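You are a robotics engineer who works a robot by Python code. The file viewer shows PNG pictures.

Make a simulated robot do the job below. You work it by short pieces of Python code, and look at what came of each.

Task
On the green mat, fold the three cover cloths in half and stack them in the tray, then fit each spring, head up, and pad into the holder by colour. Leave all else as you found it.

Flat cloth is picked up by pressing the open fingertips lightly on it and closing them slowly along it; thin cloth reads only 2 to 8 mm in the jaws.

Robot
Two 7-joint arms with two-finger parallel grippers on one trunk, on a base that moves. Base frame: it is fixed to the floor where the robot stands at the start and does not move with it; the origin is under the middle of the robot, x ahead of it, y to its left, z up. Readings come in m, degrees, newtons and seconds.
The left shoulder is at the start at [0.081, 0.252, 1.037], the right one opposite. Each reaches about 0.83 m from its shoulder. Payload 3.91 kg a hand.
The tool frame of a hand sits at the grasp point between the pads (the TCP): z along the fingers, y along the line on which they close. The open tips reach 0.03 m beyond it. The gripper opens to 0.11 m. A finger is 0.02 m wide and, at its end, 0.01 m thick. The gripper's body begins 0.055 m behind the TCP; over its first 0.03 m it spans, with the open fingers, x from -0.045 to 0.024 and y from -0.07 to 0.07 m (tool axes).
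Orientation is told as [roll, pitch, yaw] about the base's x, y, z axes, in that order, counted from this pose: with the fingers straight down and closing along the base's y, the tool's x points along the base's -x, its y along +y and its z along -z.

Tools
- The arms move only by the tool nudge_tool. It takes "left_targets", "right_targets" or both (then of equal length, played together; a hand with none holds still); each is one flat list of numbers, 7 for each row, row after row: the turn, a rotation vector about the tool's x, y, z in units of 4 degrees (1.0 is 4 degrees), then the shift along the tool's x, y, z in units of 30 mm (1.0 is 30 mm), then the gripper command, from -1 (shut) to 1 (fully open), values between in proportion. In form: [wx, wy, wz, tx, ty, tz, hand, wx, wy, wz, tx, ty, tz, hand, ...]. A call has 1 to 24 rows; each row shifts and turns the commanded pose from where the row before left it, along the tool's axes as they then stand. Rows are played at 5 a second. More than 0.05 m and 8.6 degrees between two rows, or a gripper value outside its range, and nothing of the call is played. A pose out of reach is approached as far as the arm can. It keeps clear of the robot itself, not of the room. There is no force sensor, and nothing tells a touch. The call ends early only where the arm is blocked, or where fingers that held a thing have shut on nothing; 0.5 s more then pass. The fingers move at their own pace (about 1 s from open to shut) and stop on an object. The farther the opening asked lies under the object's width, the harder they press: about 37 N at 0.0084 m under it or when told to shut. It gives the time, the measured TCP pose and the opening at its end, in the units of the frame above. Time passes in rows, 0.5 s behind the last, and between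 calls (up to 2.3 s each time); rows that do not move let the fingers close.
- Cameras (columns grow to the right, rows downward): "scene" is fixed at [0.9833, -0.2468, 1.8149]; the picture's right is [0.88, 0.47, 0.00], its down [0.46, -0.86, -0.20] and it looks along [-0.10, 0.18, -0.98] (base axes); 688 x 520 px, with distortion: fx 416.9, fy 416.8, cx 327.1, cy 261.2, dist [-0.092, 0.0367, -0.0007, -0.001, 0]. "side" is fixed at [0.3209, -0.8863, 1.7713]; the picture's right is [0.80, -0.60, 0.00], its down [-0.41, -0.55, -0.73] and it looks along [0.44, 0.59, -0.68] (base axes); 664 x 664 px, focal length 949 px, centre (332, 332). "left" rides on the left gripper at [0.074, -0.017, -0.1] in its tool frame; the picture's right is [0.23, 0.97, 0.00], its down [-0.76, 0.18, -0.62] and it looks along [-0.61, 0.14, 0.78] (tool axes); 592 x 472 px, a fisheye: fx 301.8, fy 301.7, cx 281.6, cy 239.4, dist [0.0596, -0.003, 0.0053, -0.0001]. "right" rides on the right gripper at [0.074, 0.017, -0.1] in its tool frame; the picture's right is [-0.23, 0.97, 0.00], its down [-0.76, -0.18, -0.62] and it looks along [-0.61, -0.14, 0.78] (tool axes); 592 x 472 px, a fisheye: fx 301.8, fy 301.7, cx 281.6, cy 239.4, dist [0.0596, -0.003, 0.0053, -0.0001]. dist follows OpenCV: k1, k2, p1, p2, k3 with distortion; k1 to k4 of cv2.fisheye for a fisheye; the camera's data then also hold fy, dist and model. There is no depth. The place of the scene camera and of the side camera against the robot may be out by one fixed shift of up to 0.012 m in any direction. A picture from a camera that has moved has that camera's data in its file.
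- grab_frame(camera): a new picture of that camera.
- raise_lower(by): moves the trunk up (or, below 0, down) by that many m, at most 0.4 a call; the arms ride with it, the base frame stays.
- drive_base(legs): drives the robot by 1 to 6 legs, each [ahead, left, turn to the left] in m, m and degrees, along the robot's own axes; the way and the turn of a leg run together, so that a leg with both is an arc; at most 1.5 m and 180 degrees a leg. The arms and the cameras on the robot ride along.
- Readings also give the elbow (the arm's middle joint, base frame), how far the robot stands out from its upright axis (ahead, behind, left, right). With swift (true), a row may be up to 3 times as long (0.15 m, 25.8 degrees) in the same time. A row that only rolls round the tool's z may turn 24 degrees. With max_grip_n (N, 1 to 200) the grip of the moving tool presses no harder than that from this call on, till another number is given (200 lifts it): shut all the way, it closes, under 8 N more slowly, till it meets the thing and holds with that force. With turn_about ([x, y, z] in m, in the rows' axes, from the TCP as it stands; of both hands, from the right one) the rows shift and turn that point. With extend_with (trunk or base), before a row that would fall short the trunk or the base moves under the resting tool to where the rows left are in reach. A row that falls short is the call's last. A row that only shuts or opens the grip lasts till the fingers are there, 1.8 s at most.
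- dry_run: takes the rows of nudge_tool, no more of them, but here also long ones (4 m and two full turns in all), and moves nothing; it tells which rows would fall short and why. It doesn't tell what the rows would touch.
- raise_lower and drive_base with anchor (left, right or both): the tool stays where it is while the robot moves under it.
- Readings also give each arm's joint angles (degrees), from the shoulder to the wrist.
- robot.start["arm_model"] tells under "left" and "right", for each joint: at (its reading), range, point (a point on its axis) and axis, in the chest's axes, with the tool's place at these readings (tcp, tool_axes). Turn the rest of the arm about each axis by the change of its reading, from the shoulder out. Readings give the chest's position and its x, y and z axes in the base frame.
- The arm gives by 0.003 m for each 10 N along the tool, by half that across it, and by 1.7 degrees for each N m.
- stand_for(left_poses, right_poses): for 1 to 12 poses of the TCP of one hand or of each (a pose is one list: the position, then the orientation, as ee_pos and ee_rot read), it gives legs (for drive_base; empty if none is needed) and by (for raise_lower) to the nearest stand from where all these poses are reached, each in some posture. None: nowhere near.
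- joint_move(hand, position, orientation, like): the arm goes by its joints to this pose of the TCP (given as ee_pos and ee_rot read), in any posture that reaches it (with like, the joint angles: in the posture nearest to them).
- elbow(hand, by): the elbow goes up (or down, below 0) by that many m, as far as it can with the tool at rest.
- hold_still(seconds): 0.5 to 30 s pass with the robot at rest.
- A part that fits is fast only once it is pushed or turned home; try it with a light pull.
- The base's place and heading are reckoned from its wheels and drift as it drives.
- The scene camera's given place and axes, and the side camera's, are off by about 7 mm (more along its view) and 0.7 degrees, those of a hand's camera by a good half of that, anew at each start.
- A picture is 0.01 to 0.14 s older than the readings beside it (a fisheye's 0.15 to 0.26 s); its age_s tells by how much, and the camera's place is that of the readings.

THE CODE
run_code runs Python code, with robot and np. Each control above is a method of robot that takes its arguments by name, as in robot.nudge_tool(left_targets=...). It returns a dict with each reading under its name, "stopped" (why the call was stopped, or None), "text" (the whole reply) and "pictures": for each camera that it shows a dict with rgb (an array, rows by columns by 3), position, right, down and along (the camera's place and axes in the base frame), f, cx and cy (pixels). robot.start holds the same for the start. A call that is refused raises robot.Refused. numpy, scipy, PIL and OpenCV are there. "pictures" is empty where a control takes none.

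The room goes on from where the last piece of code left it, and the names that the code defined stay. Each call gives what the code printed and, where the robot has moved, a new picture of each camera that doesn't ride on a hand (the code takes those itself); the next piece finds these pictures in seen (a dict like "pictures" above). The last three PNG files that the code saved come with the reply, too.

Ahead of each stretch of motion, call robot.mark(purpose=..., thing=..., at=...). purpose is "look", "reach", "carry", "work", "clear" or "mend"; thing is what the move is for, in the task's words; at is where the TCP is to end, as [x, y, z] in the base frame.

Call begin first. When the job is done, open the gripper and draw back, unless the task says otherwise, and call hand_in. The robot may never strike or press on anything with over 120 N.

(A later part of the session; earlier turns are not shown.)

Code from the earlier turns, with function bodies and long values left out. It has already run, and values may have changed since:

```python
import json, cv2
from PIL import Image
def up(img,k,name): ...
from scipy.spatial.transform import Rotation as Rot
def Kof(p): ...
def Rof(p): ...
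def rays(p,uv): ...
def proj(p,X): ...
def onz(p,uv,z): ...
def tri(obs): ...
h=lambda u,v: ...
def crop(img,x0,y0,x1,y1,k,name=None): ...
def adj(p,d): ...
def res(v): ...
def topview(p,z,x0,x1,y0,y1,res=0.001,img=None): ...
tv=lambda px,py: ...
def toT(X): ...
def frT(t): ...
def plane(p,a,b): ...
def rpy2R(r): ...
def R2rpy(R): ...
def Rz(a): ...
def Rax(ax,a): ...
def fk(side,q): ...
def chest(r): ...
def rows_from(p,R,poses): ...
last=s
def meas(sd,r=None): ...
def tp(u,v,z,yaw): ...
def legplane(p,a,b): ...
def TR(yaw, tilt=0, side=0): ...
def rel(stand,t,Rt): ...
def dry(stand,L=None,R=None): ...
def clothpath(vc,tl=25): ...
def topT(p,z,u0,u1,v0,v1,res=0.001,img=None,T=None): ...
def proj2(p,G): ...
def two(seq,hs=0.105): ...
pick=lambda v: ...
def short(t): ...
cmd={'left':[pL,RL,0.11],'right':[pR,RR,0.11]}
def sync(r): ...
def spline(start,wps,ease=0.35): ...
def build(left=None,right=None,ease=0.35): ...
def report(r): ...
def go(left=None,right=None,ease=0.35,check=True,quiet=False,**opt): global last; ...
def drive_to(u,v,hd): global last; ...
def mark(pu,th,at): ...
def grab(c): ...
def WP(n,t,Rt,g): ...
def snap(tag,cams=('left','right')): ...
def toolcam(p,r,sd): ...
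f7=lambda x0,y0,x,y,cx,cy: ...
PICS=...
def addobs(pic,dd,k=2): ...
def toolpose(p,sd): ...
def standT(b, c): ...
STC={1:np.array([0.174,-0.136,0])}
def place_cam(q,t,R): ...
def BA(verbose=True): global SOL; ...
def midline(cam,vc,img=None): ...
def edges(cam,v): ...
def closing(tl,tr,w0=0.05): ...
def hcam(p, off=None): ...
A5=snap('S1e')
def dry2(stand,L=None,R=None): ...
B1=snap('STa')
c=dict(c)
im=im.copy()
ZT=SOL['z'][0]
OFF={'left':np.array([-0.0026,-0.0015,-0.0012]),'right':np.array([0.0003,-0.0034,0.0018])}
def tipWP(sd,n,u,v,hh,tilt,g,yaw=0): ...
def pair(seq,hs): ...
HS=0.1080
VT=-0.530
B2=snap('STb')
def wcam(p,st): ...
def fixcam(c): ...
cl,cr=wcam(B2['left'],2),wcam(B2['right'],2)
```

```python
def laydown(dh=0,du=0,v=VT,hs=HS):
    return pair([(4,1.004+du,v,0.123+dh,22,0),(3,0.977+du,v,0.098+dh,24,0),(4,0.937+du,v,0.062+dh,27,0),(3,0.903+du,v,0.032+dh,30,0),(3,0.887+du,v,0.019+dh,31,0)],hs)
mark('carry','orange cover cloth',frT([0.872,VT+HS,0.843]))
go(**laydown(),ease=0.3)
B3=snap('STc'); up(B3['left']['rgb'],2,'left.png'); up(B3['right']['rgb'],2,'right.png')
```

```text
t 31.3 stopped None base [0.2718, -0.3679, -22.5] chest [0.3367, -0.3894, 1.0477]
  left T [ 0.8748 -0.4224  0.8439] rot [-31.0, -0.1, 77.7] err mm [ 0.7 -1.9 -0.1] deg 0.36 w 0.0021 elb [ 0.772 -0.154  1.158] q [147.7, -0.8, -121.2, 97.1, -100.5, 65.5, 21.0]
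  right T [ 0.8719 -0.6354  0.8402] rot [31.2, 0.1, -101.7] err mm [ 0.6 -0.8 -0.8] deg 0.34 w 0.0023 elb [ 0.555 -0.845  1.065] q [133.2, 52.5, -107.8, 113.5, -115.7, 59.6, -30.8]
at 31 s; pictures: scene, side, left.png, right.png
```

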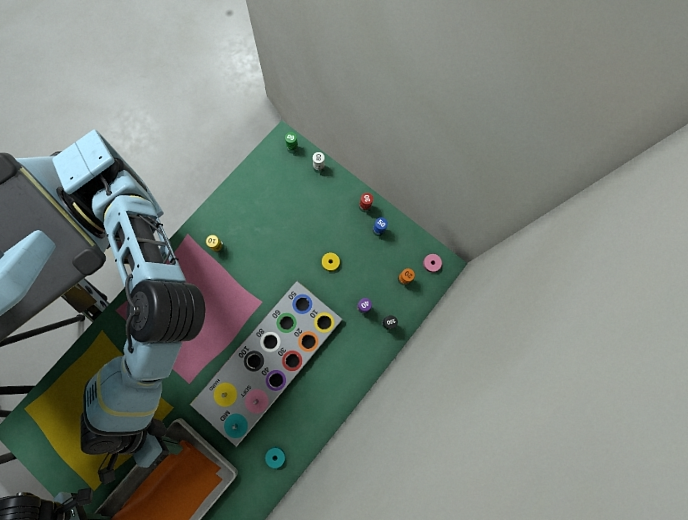

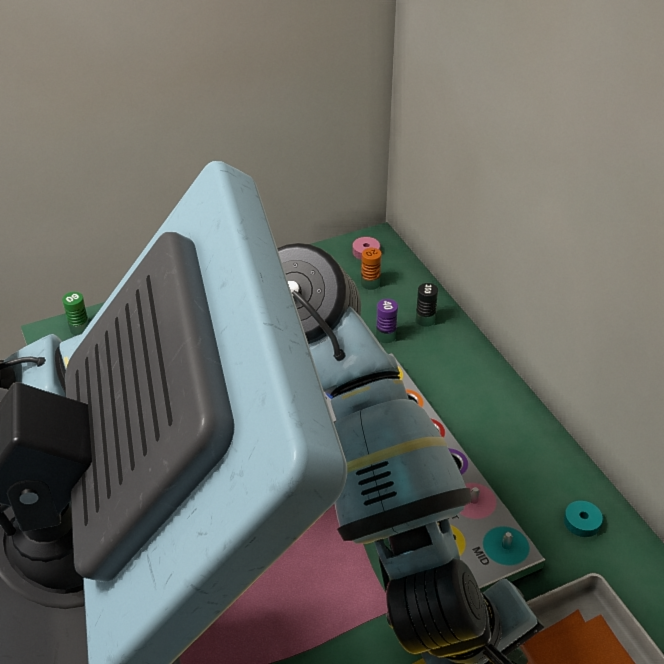

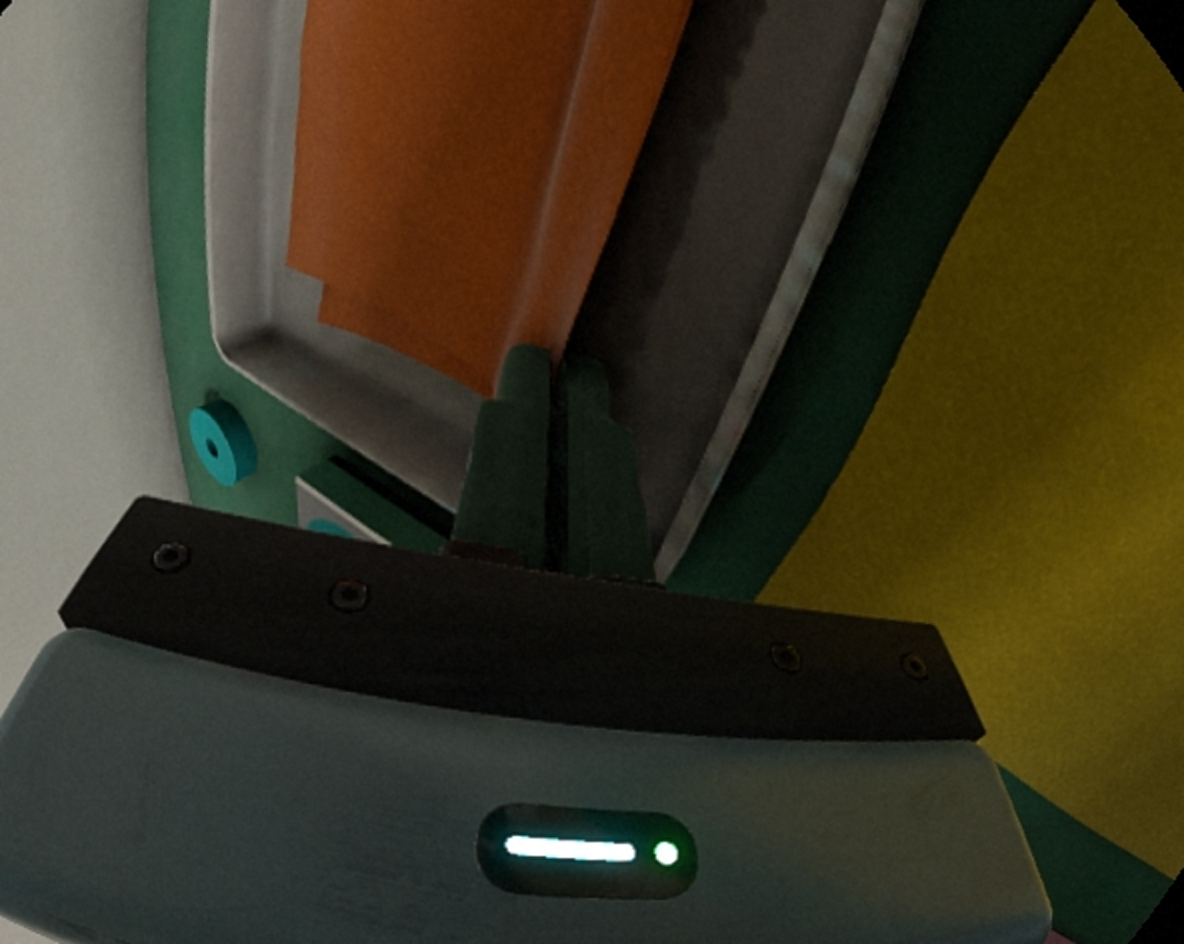

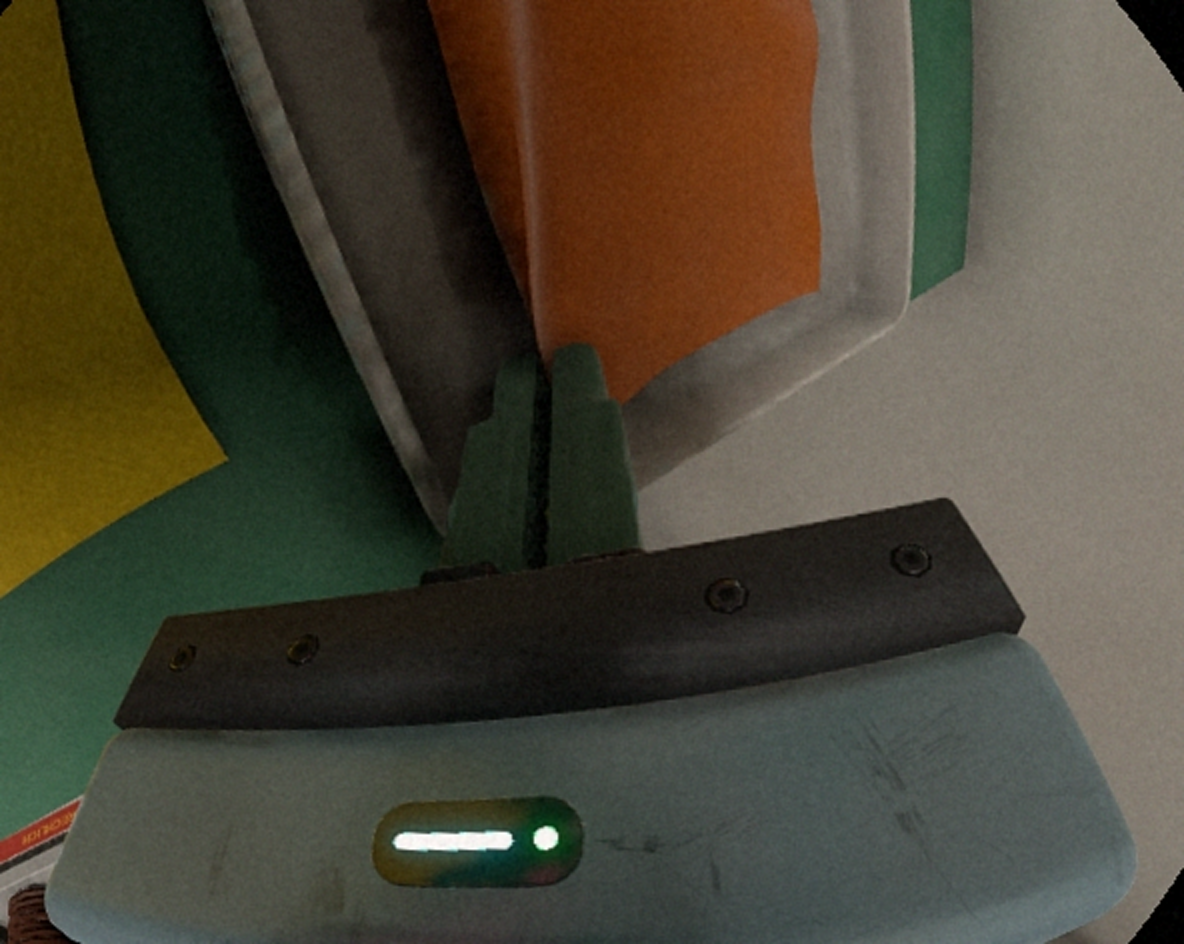

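```python
cl,cr=wcam(B3['left'],2),wcam(B3['right'],2)
print('left corners',toT(onz(cl,[h(286,265),h(318,321),h(307,5)],ZT+.006)).round(3).tolist(),'right',toT(onz(cr,[h(820,291),h(815,40)],ZT+.006)).round(3).tolist())
def iksim(sd,r,poses,q0=None):
    cp,cR=chest(r); q=np.array(r[sd+'_joint angles'] if q0 is None else q0,float); out=[]
    for p,R,g in poses:
        for it in range(4):
            t,Rr,P=fk(sd,q); e=np.r_[cR.T@(p-cp)-t,Rot.from_matrix(cR.T@R@Rr.T).as_rotvec()]
            J=np.zeros((6,7))
            for i in range(7):
                dq=q.copy();dq[i]+=0.01;t2,R2,_=fk(sd,dq);J[:,i]=np.r_[t2-t,Rot.from_matrix(R2@Rr.T).as_rotvec()]/0.01
            q=q+np.linalg.pinv(J)@e
        out.append((q.copy(),toT(cp+fk(sd,q)[2]@cR.T)))
    return out
r0=B2['right']['read']; st=[*meas('right',r0),0]
o=iksim('right',r0,spline(st,laydown()['right'])); print('check',o[-1][0].round(1),o[-1][1][3].round(3),last['right_joint angles'],toT(last['right_elbow']).round(3))
w=[tipWP('right',6,0.84,-0.63,0.08,22,0.04),tipWP('right',8,0.672,-0.607,0.04,0,0.05,-3.7),tipWP('right',4,0.672,-0.607,0.0,0,0.05,-3.7),tipWP('right',8,0.70,-0.607,0.17,0,0.05,-3.7)]
o=iksim('right',last,spline(cmd['right'],w))
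pole=np.array([0.299,-0.766])
def segd(a,b,c): t=np.clip((c-a)@(b-a)/((b-a)@(b-a)),0,1); return np.linalg.norm(a+t*(b-a)-c)
for q,P in o[::3]: print(q.round(0),P[1].round(3),P[3].round(3),round(segd(P[1,:2],P[3,:2],pole),3))
```

```text
left corners [[1.007, -0.413, 0.804], [0.988, -0.397, 0.804], [1.004, -0.503, 0.804]] right [[1.005, -0.661, 0.804], [1.011, -0.573, 0.804]]
check [ 133.6   52.2 -108.4  113.6 -115.7   59.7  -30.2] [ 0.556 -0.844  1.067] [133.2, 52.5, -107.8, 113.5, -115.7, 59.6, -30.8] [ 0.555 -0.845  1.065]
[ 134.   52. -107.  114. -114.   61.  -31.] [ 0.38  -0.562  1.037] [ 0.554 -0.845  1.069] 0.176
[ 140.   53. -105.  116. -104.   68.  -34.] [ 0.38  -0.562  1.037] [ 0.547 -0.847  1.09 ] 0.173
[ 143.   54. -104.  119.  -96.   74.  -35.] [ 0.38  -0.562  1.037] [ 0.539 -0.849  1.1  ] 0.17
[ 144.   57. -105.  128.  -88.   81.  -29.] [ 0.38  -0.562  1.037] [ 0.523 -0.857  1.1  ] 0.162
[ 143.   60. -106.  135.  -83.   83.  -23.] [ 0.38  -0.562  1.037] [ 0.511 -0.864  1.093] 0.156
[ 140.   60. -109.  136.  -88.   81.  -22.] [ 0.38  -0.562  1.037] [ 0.514 -0.865  1.081] 0.157
[ 139.   59. -110.  136.  -90.   80.  -22.] [ 0.38  -0.562  1.037] [ 0.517 -0.864  1.077] 0.158
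[ 147.   59. -104.  133.  -77.   86.  -25.] [ 0.38  -0.562  1.037] [ 0.513 -0.86   1.107] 0.157
[154.  56. -98. 125. -67.  94. -28.] [ 0.38  -0.562  1.037] [ 0.515 -0.85   1.14 ] 0.16
at 31 s; pictures: none, as the robot has not moved
```

```python
def gam(im,g=0.6): return (255*(im/255.)**g).astype(np.uint8)
def avg(c,n=4): 
    ps=[grab(c) for i in range(n)]; return np.mean([p['rgb'].astype(float) for p in ps],0)
il,ir=avg('left'),avg('right')
a=crop(gam(il),110,0,370,240,4); b=crop(gam(ir),190,0,450,240,4)
Image.fromarray(a).save('c1.png');Image.fromarray(b).save('c2.png')
crop(gam(avg('scene',3)),90,410,260,520,7,'c3.png');
print(last['time'])
```

```text
31.3
at 31 s; pictures: c1.png, c2.png, c3.png
```

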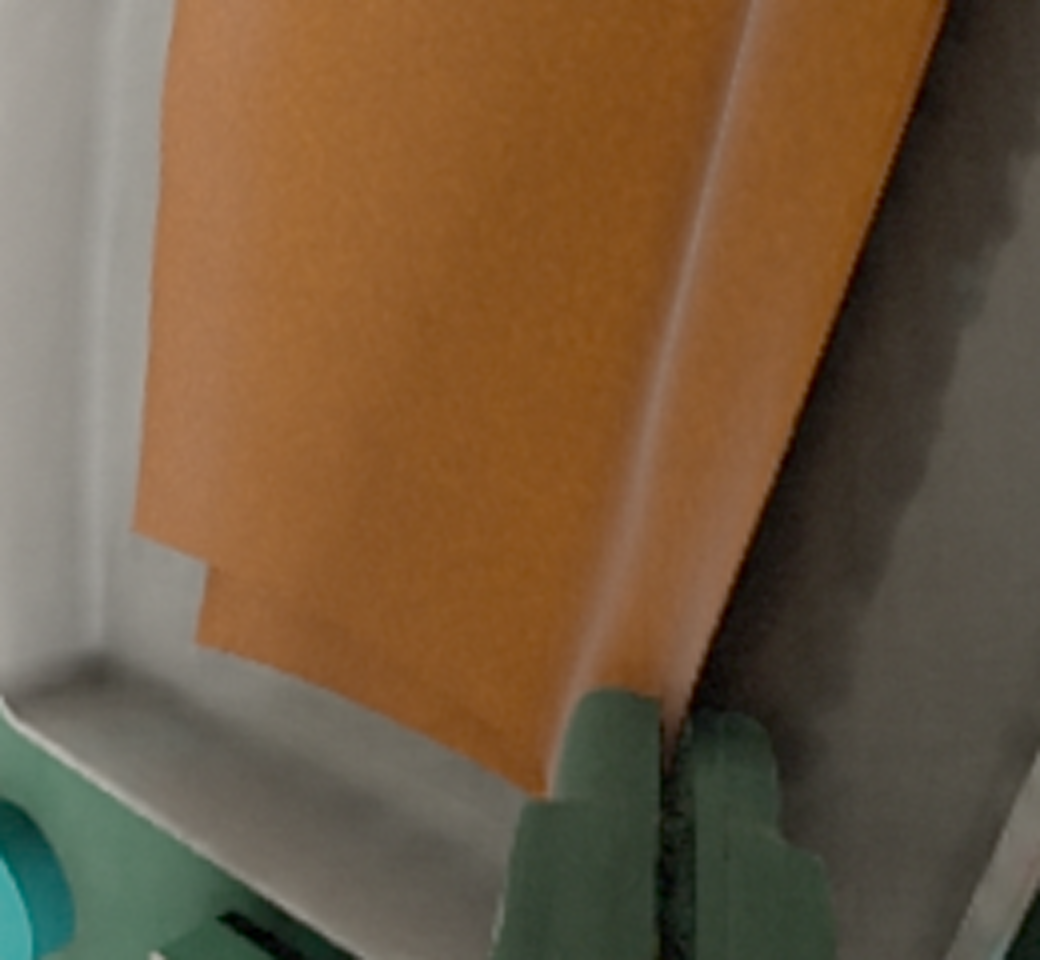

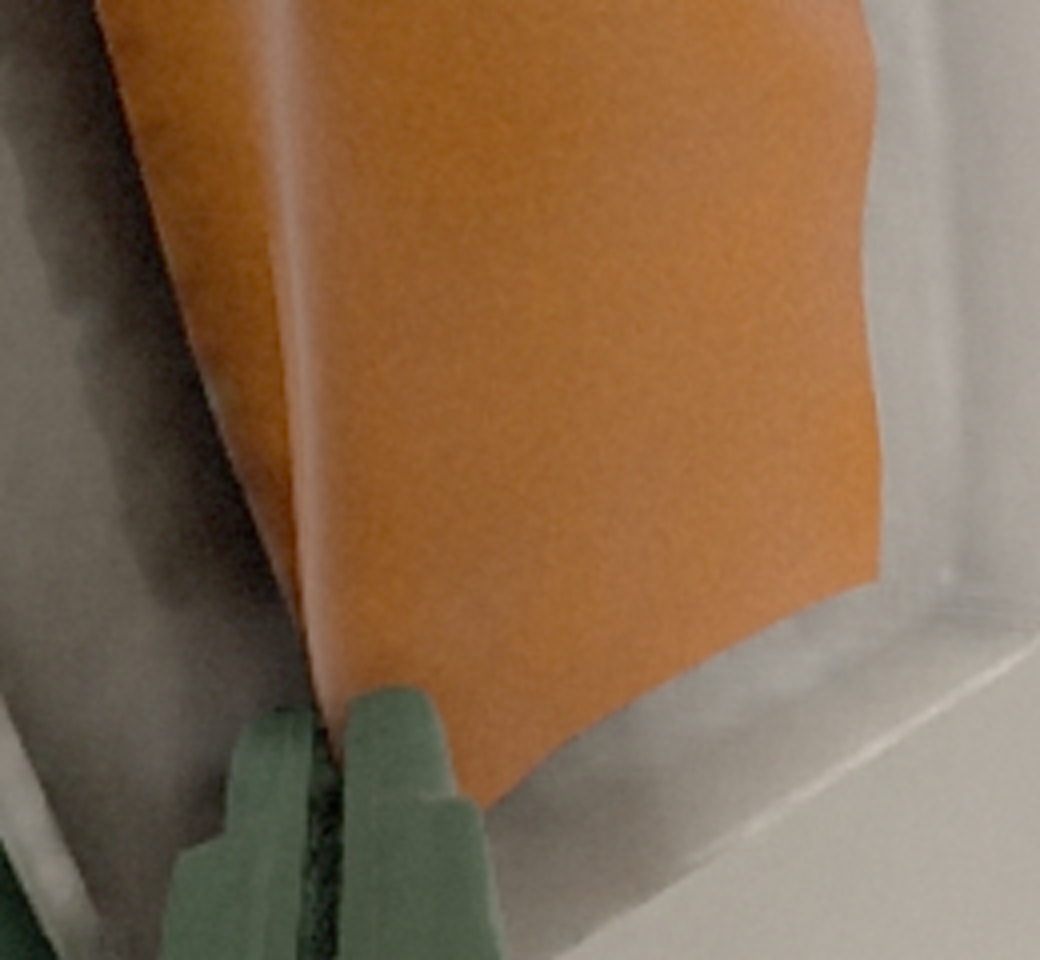

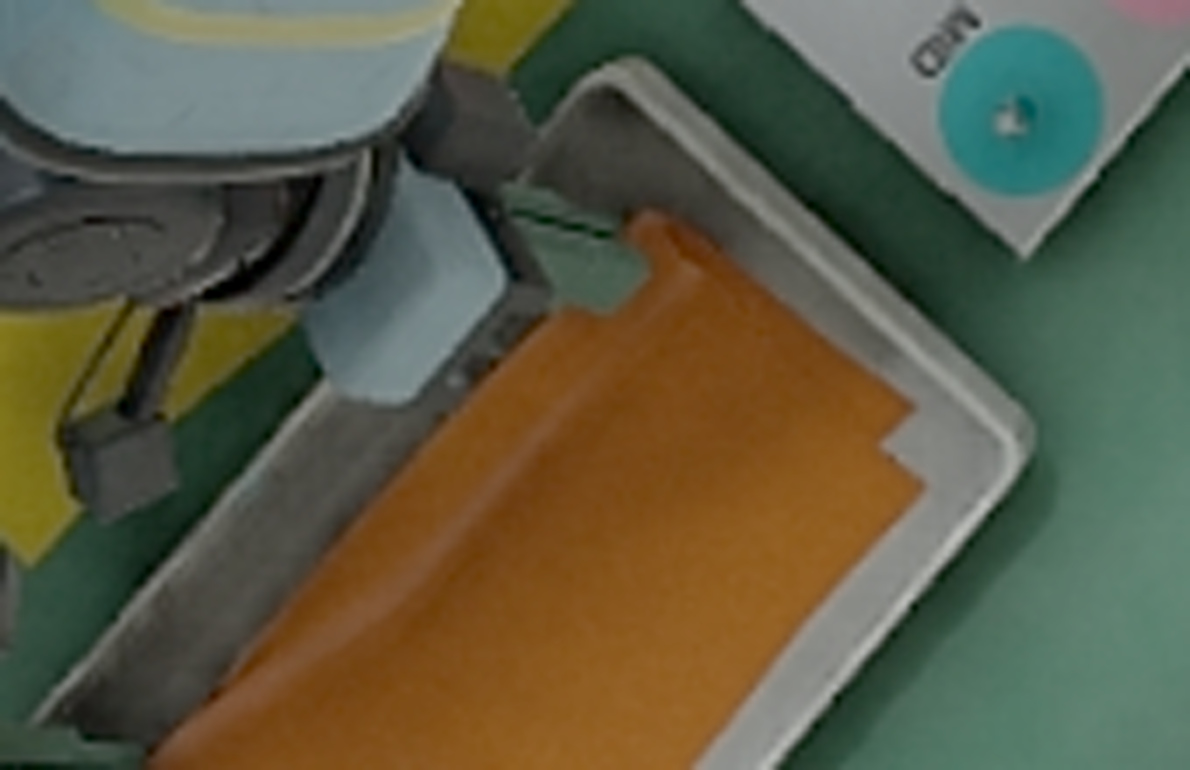

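```python
def release_to(mid,dh=0,du=0,v=VT,hs=HS,hov=0.045):
    (ul,vl,_),(ur,vr,_)=mid; yaw=np.degrees(np.arctan2(-(ul-ur),vl-vr))
    d=pair([(1,0.887+du,v,0.019+dh,31,0.016),(3,0.875+du,v,0.045+dh,29,0.024),(3,0.835+du,v,0.08+dh,21,0.04)],hs)
    d['left'].append(tipWP('left',8,ul,vl,hov,0,0.05,yaw)); d['right'].append(tipWP('right',8,ur,vr,hov,0,0.05,yaw)); return d,yaw
MID={nm:midline(SOL['C']['scene0'],vc) for nm,vc in(('pink',-0.178),('yellow',-0.5))}; print(MID)
d,yawY=release_to(MID['yellow']); print(yawY)
mark('clear','orange cover cloth',d['left'][2][1])
go(left=d['left'][:3],right=d['right'][:3],ease=0.8)
mark('reach','yellow cover cloth',d['left'][3][1])
go(left=d['left'][3:],right=d['right'][3:],ease=0.6)
B4=snap('STd'); up(gam(B4['left']['rgb'],.8),2,'left.png'); up(gam(B4['right']['rgb'],.8),2,'right.png')
crop(gam(seen['scene']['rgb'] if False else grab('scene')['rgb']),90,410,260,520,7,'c3.png');
```

```text
{'pink': array([[ 0.682 , -0.069 ,  0.263 ],
       [ 0.6765, -0.2865,  0.265 ]]), 'yellow': array([[ 0.68625, -0.389  ,  0.2605 ],
       [ 0.672  , -0.606  ,  0.264  ]])}
-3.757116442586661
t 33.5 stopped None base [0.2718, -0.3679, -22.5] chest [0.3366, -0.3894, 1.0492]
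  left T [ 0.8266 -0.4219  0.907 ] rot [-21.0, 0.0, 77.8] err mm [-0.3 -1.4 -0.3] deg 0.25 w 0.0401 elb [ 0.763 -0.132  1.19 ] q [152.7, 2.9, -112.2, 99.9, -84.8, 71.0, 13.8]
  right T [ 0.8238 -0.6358  0.9043] rot [21.2, 0.1, -101.7] err mm [-0.1 -1.2 -0. ] deg 0.34 w 0.0403 elb [ 0.535 -0.852  1.099] q [142.4, 55.2, -104.9, 117.3, -97.1, 72.2, -37.1]
t 35.7 stopped None base [0.2718, -0.3679, -22.5] chest [0.3368, -0.3895, 1.0477]
  left T [ 0.6885 -0.3885  0.8749] rot [0.0, -0.1, 74.3] err mm [-0.4 -1.   0.6] deg 0.1 w 0.0502 elb [ 0.777 -0.112  1.167] q [148.1, 7.0, -105.7, 116.4, -72.6, 69.0, 19.6]
  right T [ 0.6719 -0.6035  0.8706] rot [0.0, 0.0, -105.8] err mm [ 0.2 -0.9 -0.7] deg 0.09 w 0.0504 elb [ 0.51  -0.864  1.097] q [144.8, 59.7, -108.4, 136.1, -82.6, 82.5, -22.5]
at 36 s; pictures: scene, side, left.png, right.png, c3.png
```

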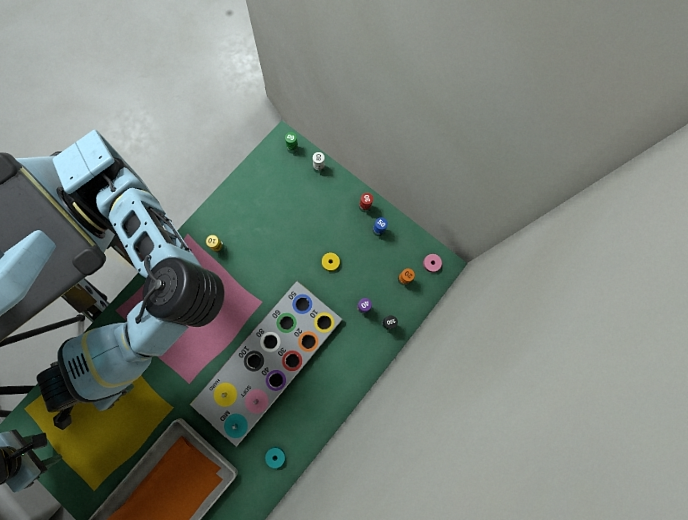

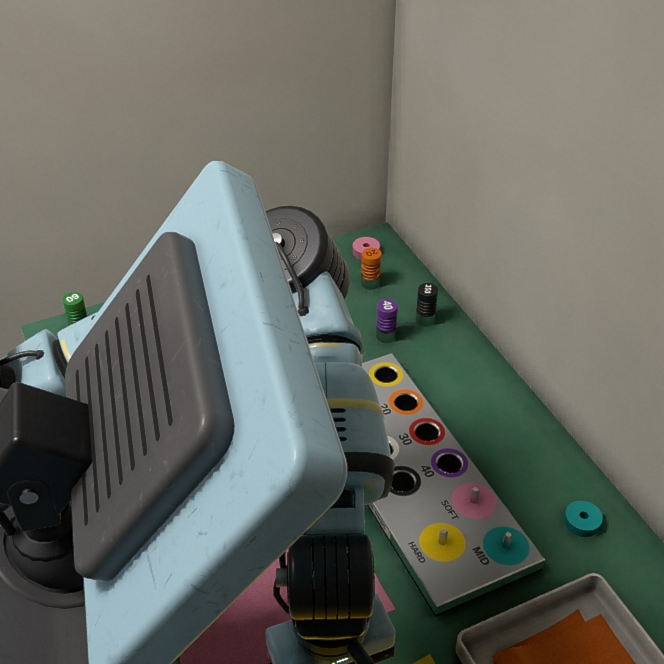

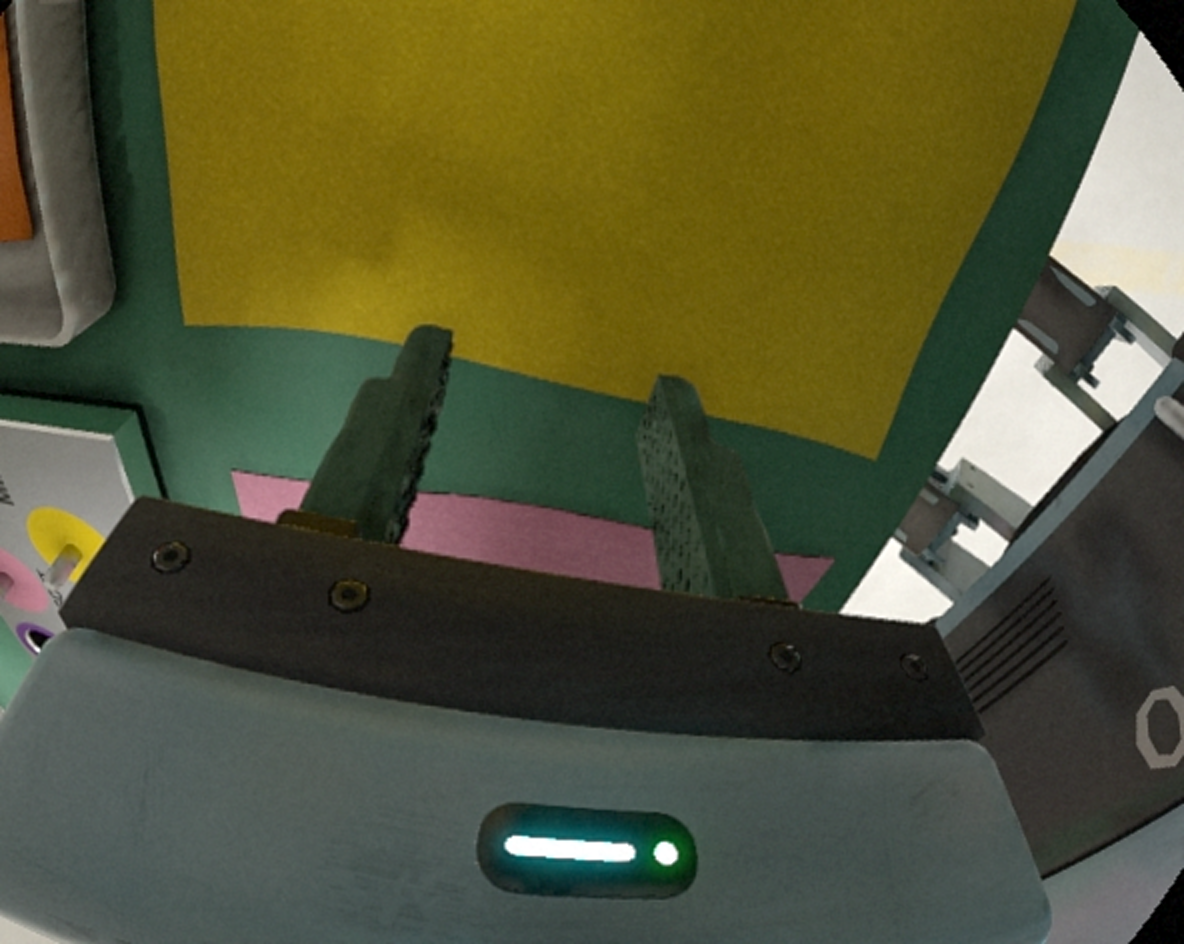

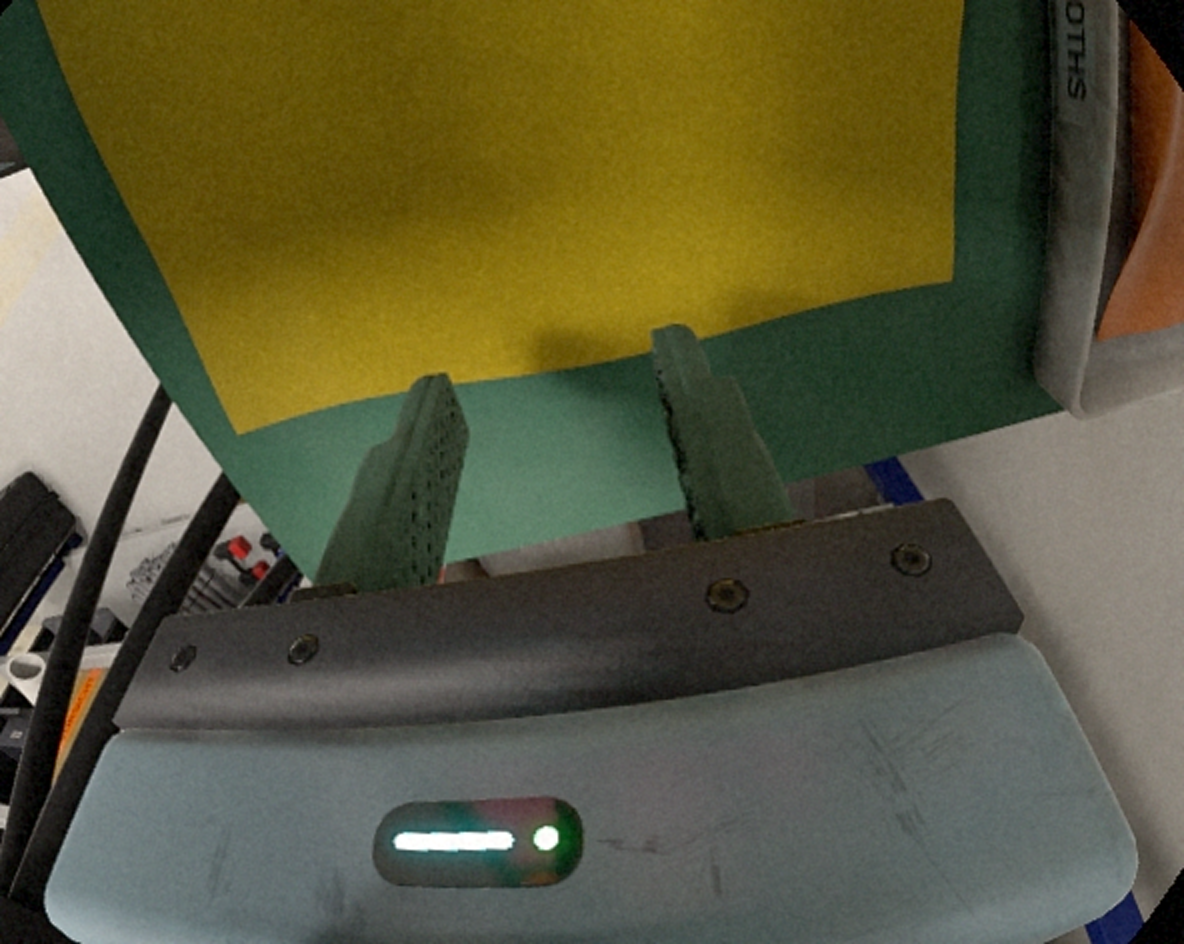

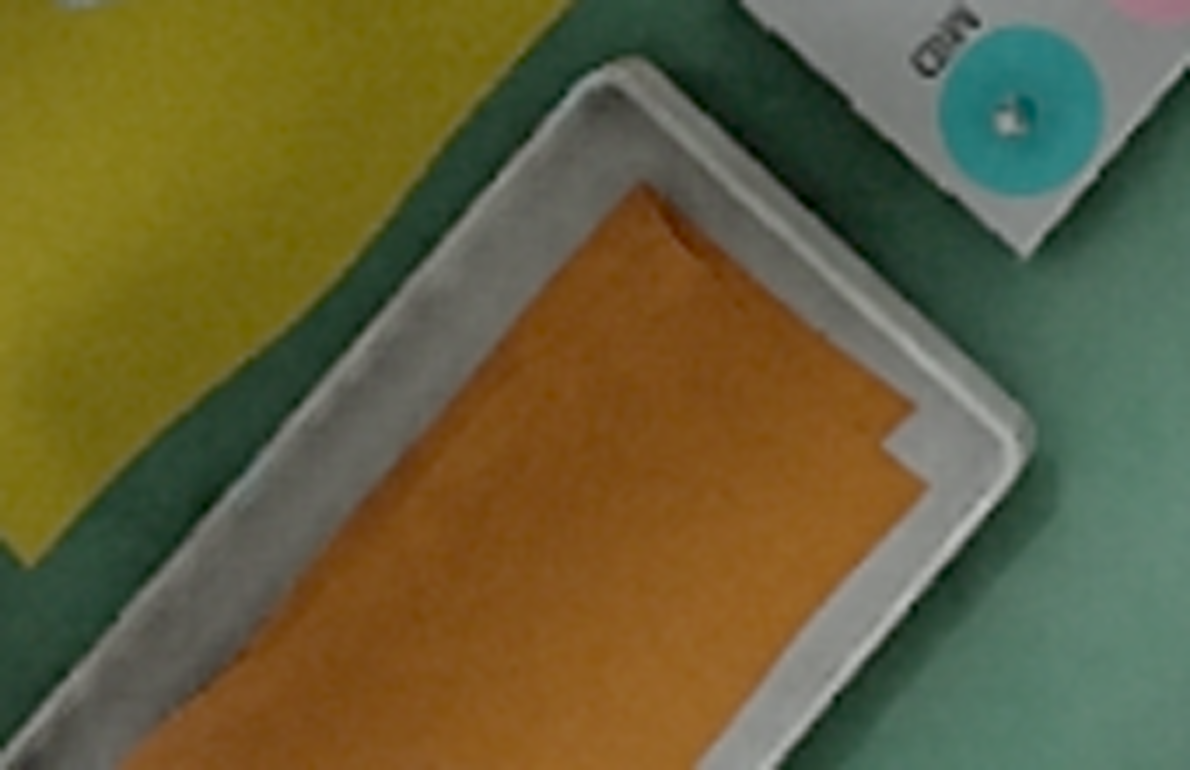

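```python
PICS['L7']=dict(p=B4['left'],cam='left',st=2);PICS['R7']=dict(p=B4['right'],cam='right',st=2)
addobs('L7',{'ye_FL':(184,324),'ye_NL':(877,460),'pk_FR':(232,469),'pk_NR':(835,559)})
addobs('R7',{'ye_FR':(952,281),'ye_NR':(238,434)})
BA(); ZT=SOL['z'][0]
for sd,k in(('left','L7'),('right','R7')): OFF[sd]=toT(SOL['TW'][k][0]-SOL['TP'][k][0])
print(OFF)
Wt={n:toT(SOL['W'][n]) for n in SOL['W']}
for n in('ye_FL','ye_NL','ye_FR','ye_NR'): print(n,Wt[n].round(4))
for sd,k,a,b,sg in(('left','L7','ye_FL','ye_NL',1),('right','R7','ye_FR','ye_NR',-1)):
    print(sd,'true tcp',toT(SOL['TW'][k][0]).round(4),'corner mid',((Wt[a]+Wt[b])/2).round(4))
```

```text
cost 81.4 n 474 z [0.7976 0.0224 0.061  0.013 ] a [0.0095]
fix [[ -2.85   4.58  -4.69   0.23   0.25  -0.42]
 [  4.08   3.2  -14.72   0.21  -0.05  -0.33]] 
hand [[-1.07  3.01 -1.18 -0.22  0.09 -0.19]
 [-1.46  2.05 -2.17  0.04 -0.16 -0.07]] 
arm [[-1.5  1.4 -0.9]
 [ 1.4 -1.9  1.9]] 
st [[ 0.26 -2.15  0.24]
 [-0.52 -1.88 -0.2 ]]
L0 true-told mm [-1.7  1.1 -1.6] rot [0.06 0.19 0.14] tip h 0.2032 rms 0.31
R0 true-told mm [ 1.8 -1.7  2.7] rot [-0.05 -0.13 -0.07] tip h 0.1718 rms 0.39
L1 true-told mm [-3.4  0.5 -1. ] rot [0.01 0.41 0.44] tip h 0.2038 rms 0.28
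R1 true-told mm [ 1.9 -2.5  2.5] rot [-0.04 -0.13  0.05] tip h 0.1714 rms 0.37
L2 true-told mm [-2.3  0.8 -1.1] rot [0.13 0.25 0.02] tip h 0.071 rms 0.32
R2 true-told mm [ 3.8 -1.2  1.5] rot [ 0.08 -0.22  0.38] tip h 0.0737 rms 0.29
L5 true-told mm [-3.9  1.1 -0.7] rot [0.16 0.12 0.2 ] tip h 0.2118 rms 0.27
R5 true-told mm [ 3.3 -1.3  1.7] rot [ 0.01 -0.12  0.13] tip h 0.2113 rms 0.27
L6 true-told mm [-2.1 -2.4 -1. ] rot [ 0.05  0.02 -0.27] tip h 0.212 rms 0.32
R6 true-told mm [ 0.9 -5.   1.5] rot [ 0.01 -0.06 -0.34] tip h 0.2108 rms 0.2
L7 true-told mm [ 0.2 -2.2 -0.2] rot [ 0.03 -0.5  -0.2 ] tip h 0.047 rms 0.35
R7 true-told mm [-0.1 -5.3  1.9] rot [-0.01  0.13 -0.12] tip h 0.0451 rms 0.07
{'left': array([ 0.00021115, -0.00218099, -0.00016907]), 'right': array([-0.00013278, -0.00531887,  0.00189779])}
ye_FL [ 0.8165 -0.3715  0.7986]
ye_NL [ 0.5543 -0.3551  0.7988]
ye_FR [ 0.8028 -0.6298  0.7986]
ye_NR [ 0.5407 -0.6161  0.7986]
left true tcp [ 0.688  -0.3903  0.8747] corner mid [ 0.6854 -0.3633  0.7987]
right true tcp [ 0.6713 -0.6094  0.8727] corner mid [ 0.6717 -0.6229  0.7986]
at 36 s; pictures: none, as the robot has not moved
```

```python
def pinch(pl,pr,name,h0=0.0002,h1=0.0012):
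    yaw=np.degrees(np.arctan2(-(pl[0]-pr[0]),pl[1]-pr[1])); W={}
    for sd,p in(('left',pl),('right',pr)):
        W[sd]=[tipWP(sd,4,*p,0.009,0,0.05,yaw),tipWP(sd,3,*p,h0,0,0.05,yaw)]
    mark('reach',name,W['left'][-1][1]); go(**W)
    for sd,p in(('left',pl),('right',pr)):
        gs=list(np.linspace(0.05,0.014,7)[1:])+[0.007,0]
        W[sd]=[tipWP(sd,1,*p,h0+(h1-h0)*(i+1)/len(gs),0,g,yaw) for i,g in enumerate(gs)]
    mark('work',name,W['left'][-1][1]); go(**W); return yaw
plY,prY=(0.6885,-0.3895),(0.6745,-0.606)
yawY=pinch(plY,prY,'yellow cover cloth')
B5=snap('STe'); up(gam(B5['left']['rgb'],.8),2,'left.png'); up(gam(B5['right']['rgb'],.8),2,'right.png')
```

```text
t 37.5 stopped None base [0.2718, -0.3679, -22.5] chest [0.3361, -0.3886, 1.0487]
  left T [ 0.6883 -0.3884  0.8311] rot [0.0, 0.0, 74.3] err mm [ 0.  -1.1  3.1] deg 0.05 w 0.0502 elb [ 0.784 -0.123  1.147] q [144.6, 5.0, -110.7, 116.4, -78.2, 64.7, 21.8]
  right T [ 0.675  -0.6016  0.8302] rot [-0.3, -0.1, -105.7] err mm [ 0.4 -0.9  4.3] deg 0.32 w 0.0504 elb [ 0.522 -0.862  1.079] q [139.0, 58.4, -111.0, 135.4, -89.8, 79.0, -21.4]
t 45.5 stopped None base [0.2718, -0.3679, -22.5] chest [0.3358, -0.3884, 1.0486]
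  left T [ 0.687  -0.3885  0.8312] rot [0.1, 0.1, 74.3] err mm [-1.3 -1.1  2.2] deg 0.15 w 0.0069 elb [ 0.783 -0.123  1.146] q [144.6, 5.0, -110.6, 116.5, -78.2, 64.6, 21.9]
  right T [ 0.6749 -0.6009  0.83  ] rot [0.0, -0.2, -105.7] err mm [ 0.3 -0.2  3.1] deg 0.21 w 0.0023 elb [ 0.522 -0.862  1.079] q [138.8, 58.3, -110.8, 135.4, -90.0, 79.1, -21.2]
at 46 s; pictures: scene, side, left.png, right.png
```

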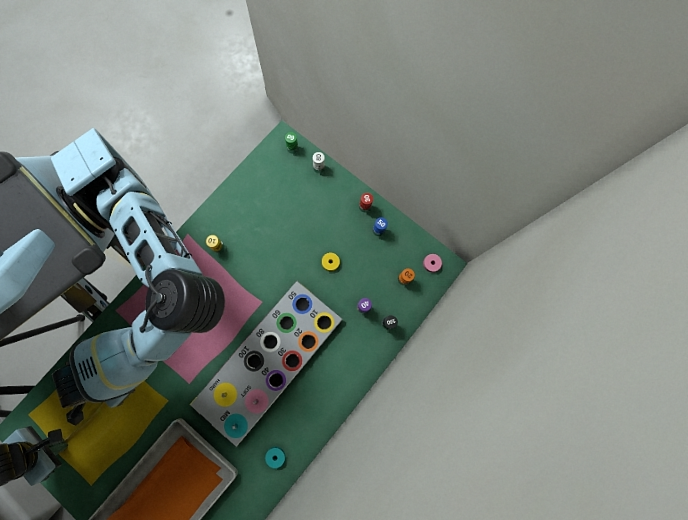

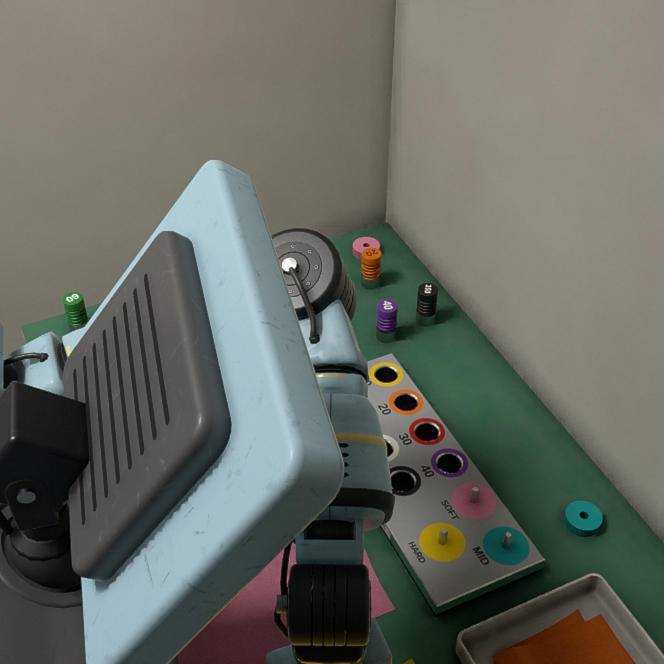

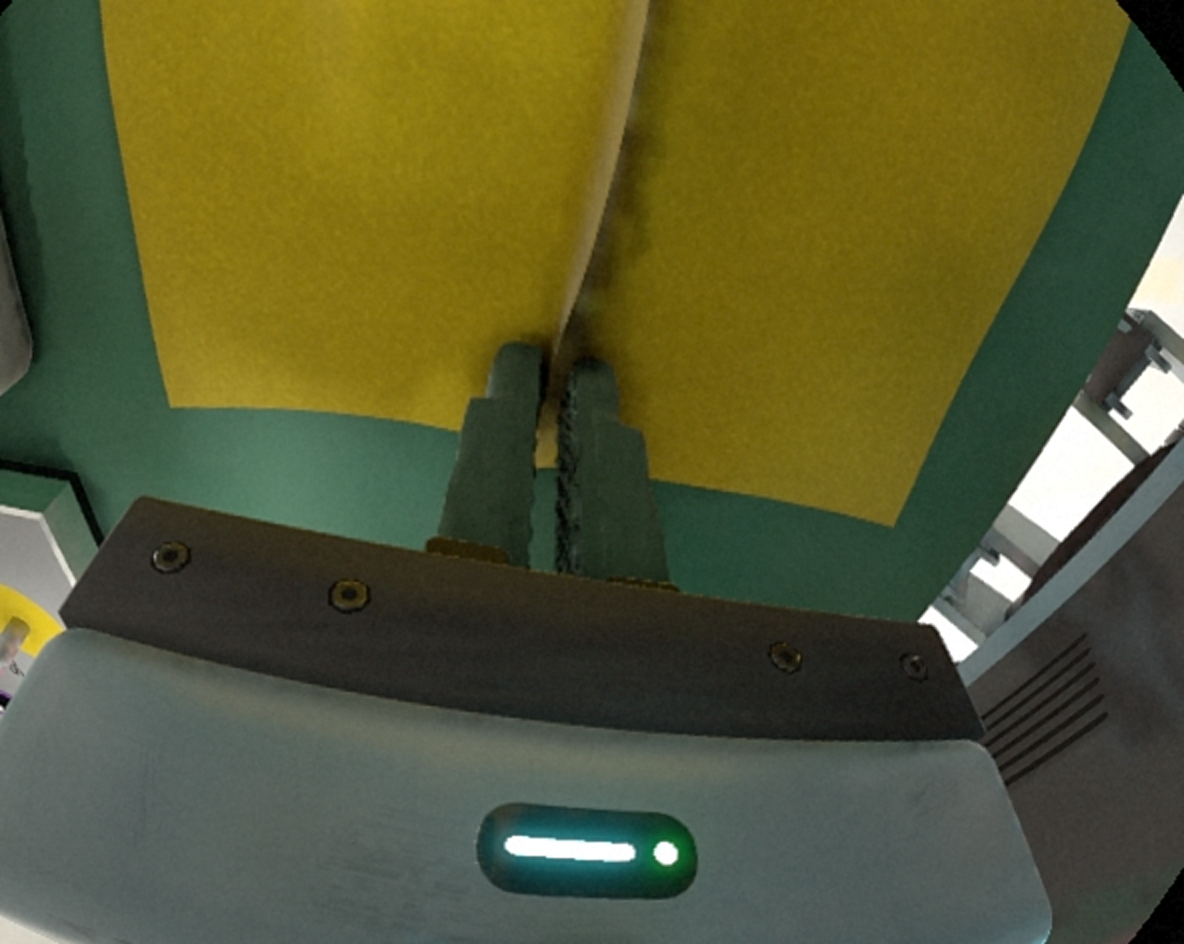

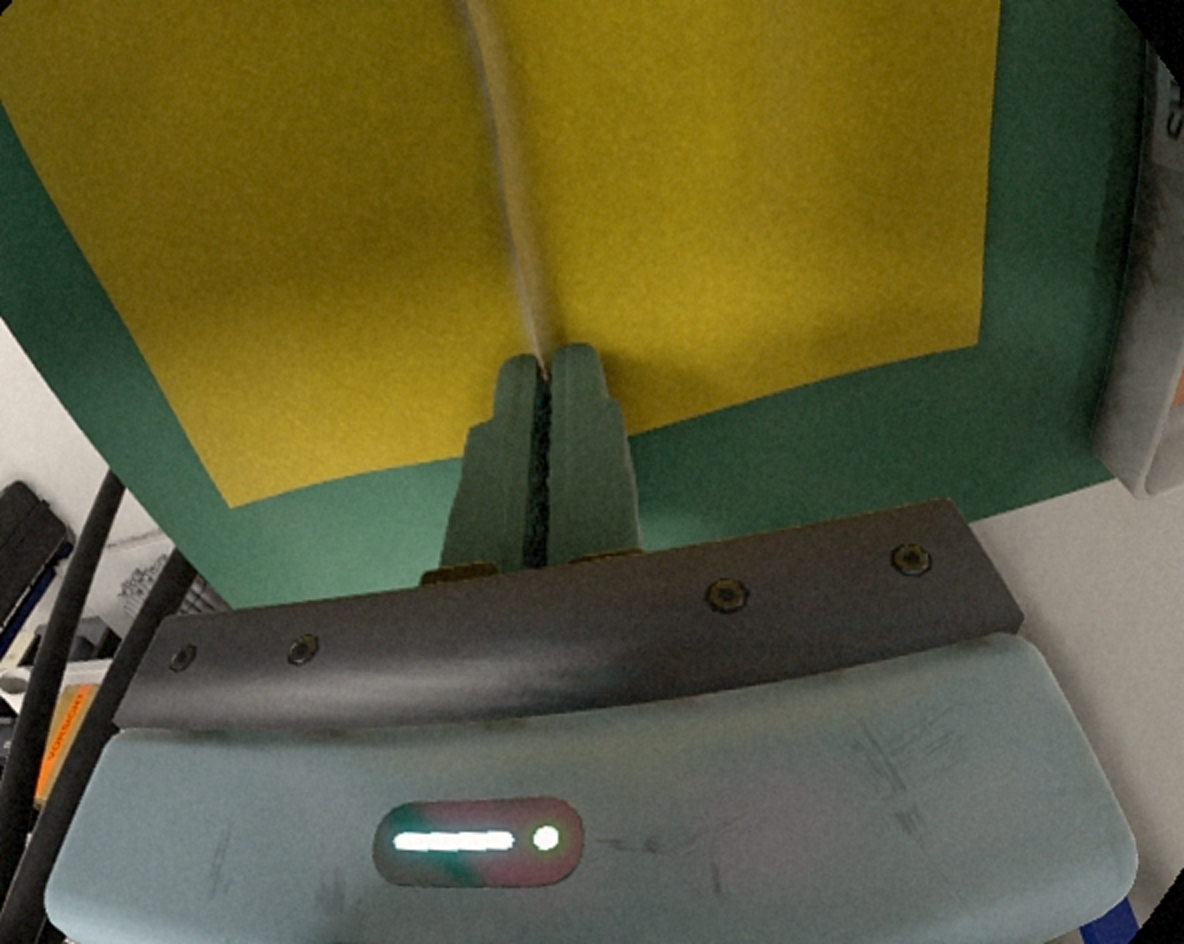

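```python
def halves(A,ul,ur):
    for sd,uv in(('left',ul),('right',ur)):
        c=hcam(A[sd]); X=onz(c,[h(*a) for a in uv],c['t'][2]-0.031); print(sd,((X-c['t'])@c['R']*1000).round(1)[:,:2].tolist())
halves(B5,[(170,407),(894,526)],[(977,344),(230,507)])
cY=(np.array(plY)+prY)/2; hsY=np.linalg.norm(np.array(plY)-prY)/2; print(cY,hsY)
mark('work','yellow cover cloth',frT([*plY,0.98]))
go(**pair([(4,*cY,0.03,0,0,yawY),(7,*cY,0.15,0,0,yawY)],hsY),ease=0.25)
B6=snap('STf'); Image.fromarray(np.hstack([gam(B6['left']['rgb'],.8),gam(B6['right']['rgb'],.8)])).save('c1.png')
```

```text
left [[-28.8, -105.1], [-23.8, 121.3]]
right [[-10.6, 115.7], [-18.3, -112.4]]
[ 0.6815  -0.49775] 0.10847609183594326
t 48.1 stopped None base [0.2718, -0.3679, -22.5] chest [0.3367, -0.389, 1.0478]
  left T [ 0.6886 -0.3883  0.9783] rot [0.1, 0.0, 74.4] err mm [ 0.3 -1.   0.5] deg 0.11 w 0.0023 elb [ 0.763 -0.091  1.2  ] q [153.4, 10.2, -93.5, 111.7, -61.9, 81.5, 15.3]
  right T [ 0.675  -0.6014  0.9756] rot [0.0, -0.3, -105.7] err mm [ 0.4 -0.7 -0.1] deg 0.3 w 0.0023 elb [ 0.507 -0.857  1.13 ] q [152.0, 58.1, -95.5, 130.3, -66.7, 94.8, -24.4]
at 48 s; pictures: scene, side, c1.png
```

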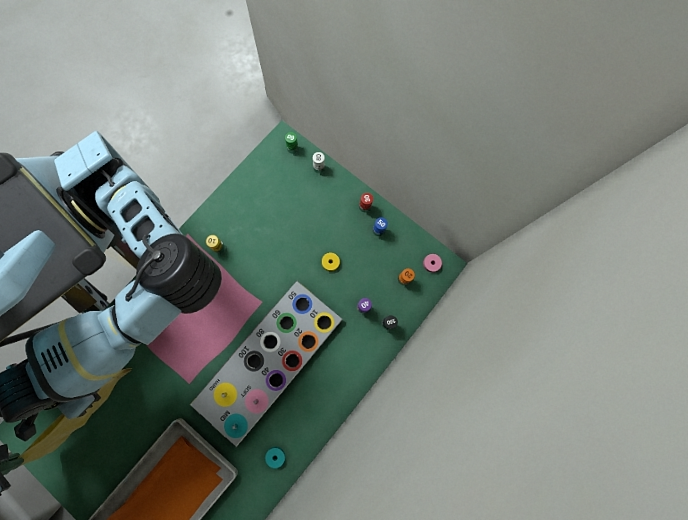

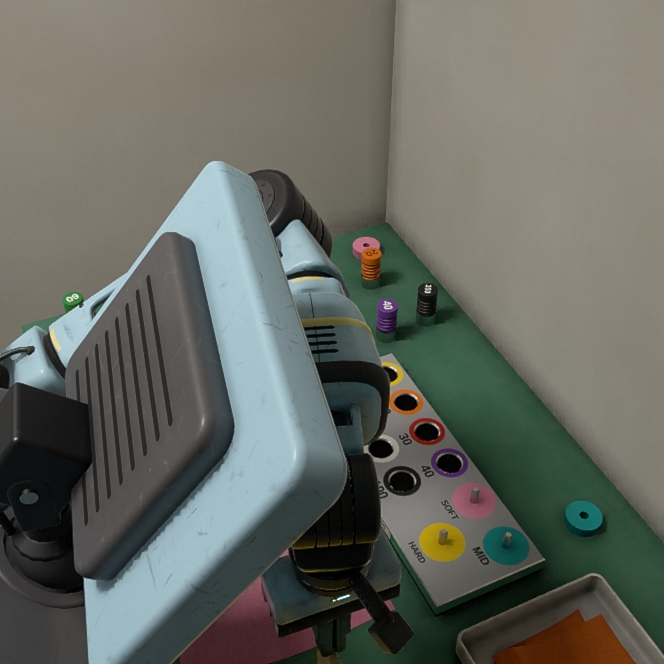

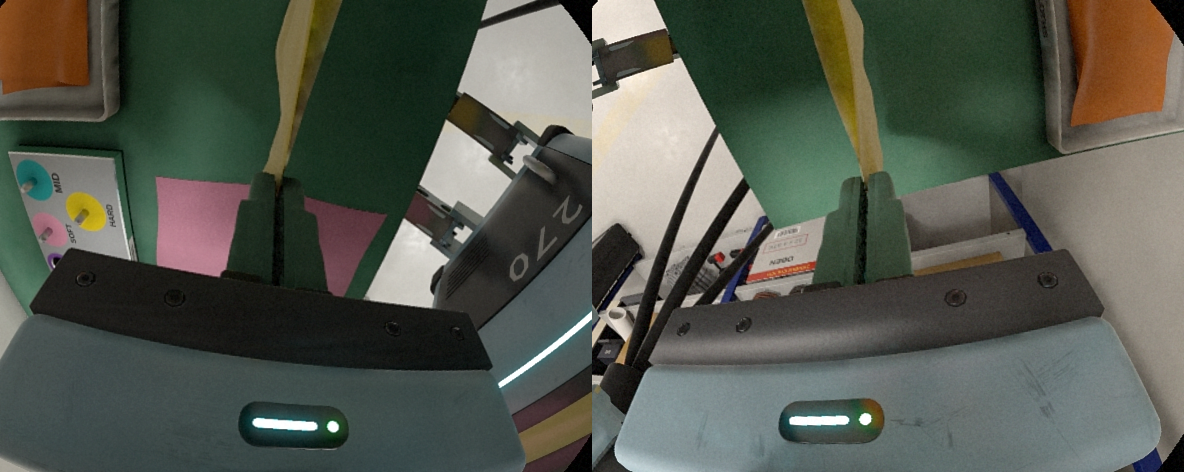

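```python
OFF={'left':np.array([-0.002,-0.003,-0.0008]),'right':np.array([0.002,-0.002,0.001])}
mark('carry','yellow cover cloth',frT([0.872,VT+HS,0.85]))
go(**pair([(5,0.79,-0.51,0.18,6,0,-2.5),(5,0.94,-0.525,0.178,15,0,-0.8),(6,1.008,VT,0.152,20,0)],hsY),ease=0.15)
B7=snap('STg')
go(**laydown(0.005,0,VT,hsY),ease=0.3)
B8=snap('STh'); up(gam(B8['left']['rgb'],.7),2,'left.png'); up(gam(B8['right']['rgb'],.7),2,'right.png')
crop(gam(grab('scene')['rgb']),90,410,260,520,7,'c3.png');
```

```text
t 52.2 stopped None base [0.2718, -0.3679, -22.5] chest [0.3367, -0.3893, 1.0488]
  left T [ 0.9997 -0.4218  0.978 ] rot [-19.7, 0.3, 77.7] err mm [-0.  -3.3 -0.6] deg 0.55 w 0.0023 elb [ 0.776 -0.157  1.143] q [143.4, -0.6, -103.9, 55.1, -83.5, 81.4, -25.1]
  right T [ 0.9962 -0.6349  0.9763] rot [20.1, 0.4, -101.7] err mm [ 0.5  1.6 -0.5] deg 0.48 w 0.0023 elb [ 0.646 -0.748  1.114] q [138.6, 28.9, -95.7, 66.6, -87.4, 78.5, -62.7]
t 56.3 stopped None base [0.2718, -0.3679, -22.5] chest [0.337, -0.3892, 1.048]
  left T [ 0.8749 -0.4217  0.8485] rot [-30.7, 0.2, 77.7] err mm [ 1.3 -3.2  0.4] deg 0.5 w 0.0023 elb [ 0.783 -0.138  1.135] q [143.1, 2.4, -115.3, 97.3, -104.4, 71.4, 19.1]
  right T [ 0.8707 -0.6355  0.8458] rot [30.9, 0.4, -101.8] err mm [ 1.1  1.  -0.5] deg 0.44 w 0.0023 elb [ 0.552 -0.847  1.057] q [130.9, 53.2, -103.9, 113.7, -115.2, 61.8, -32.2]
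at 56 s; pictures: scene, side, left.png, right.png, c3.png
```

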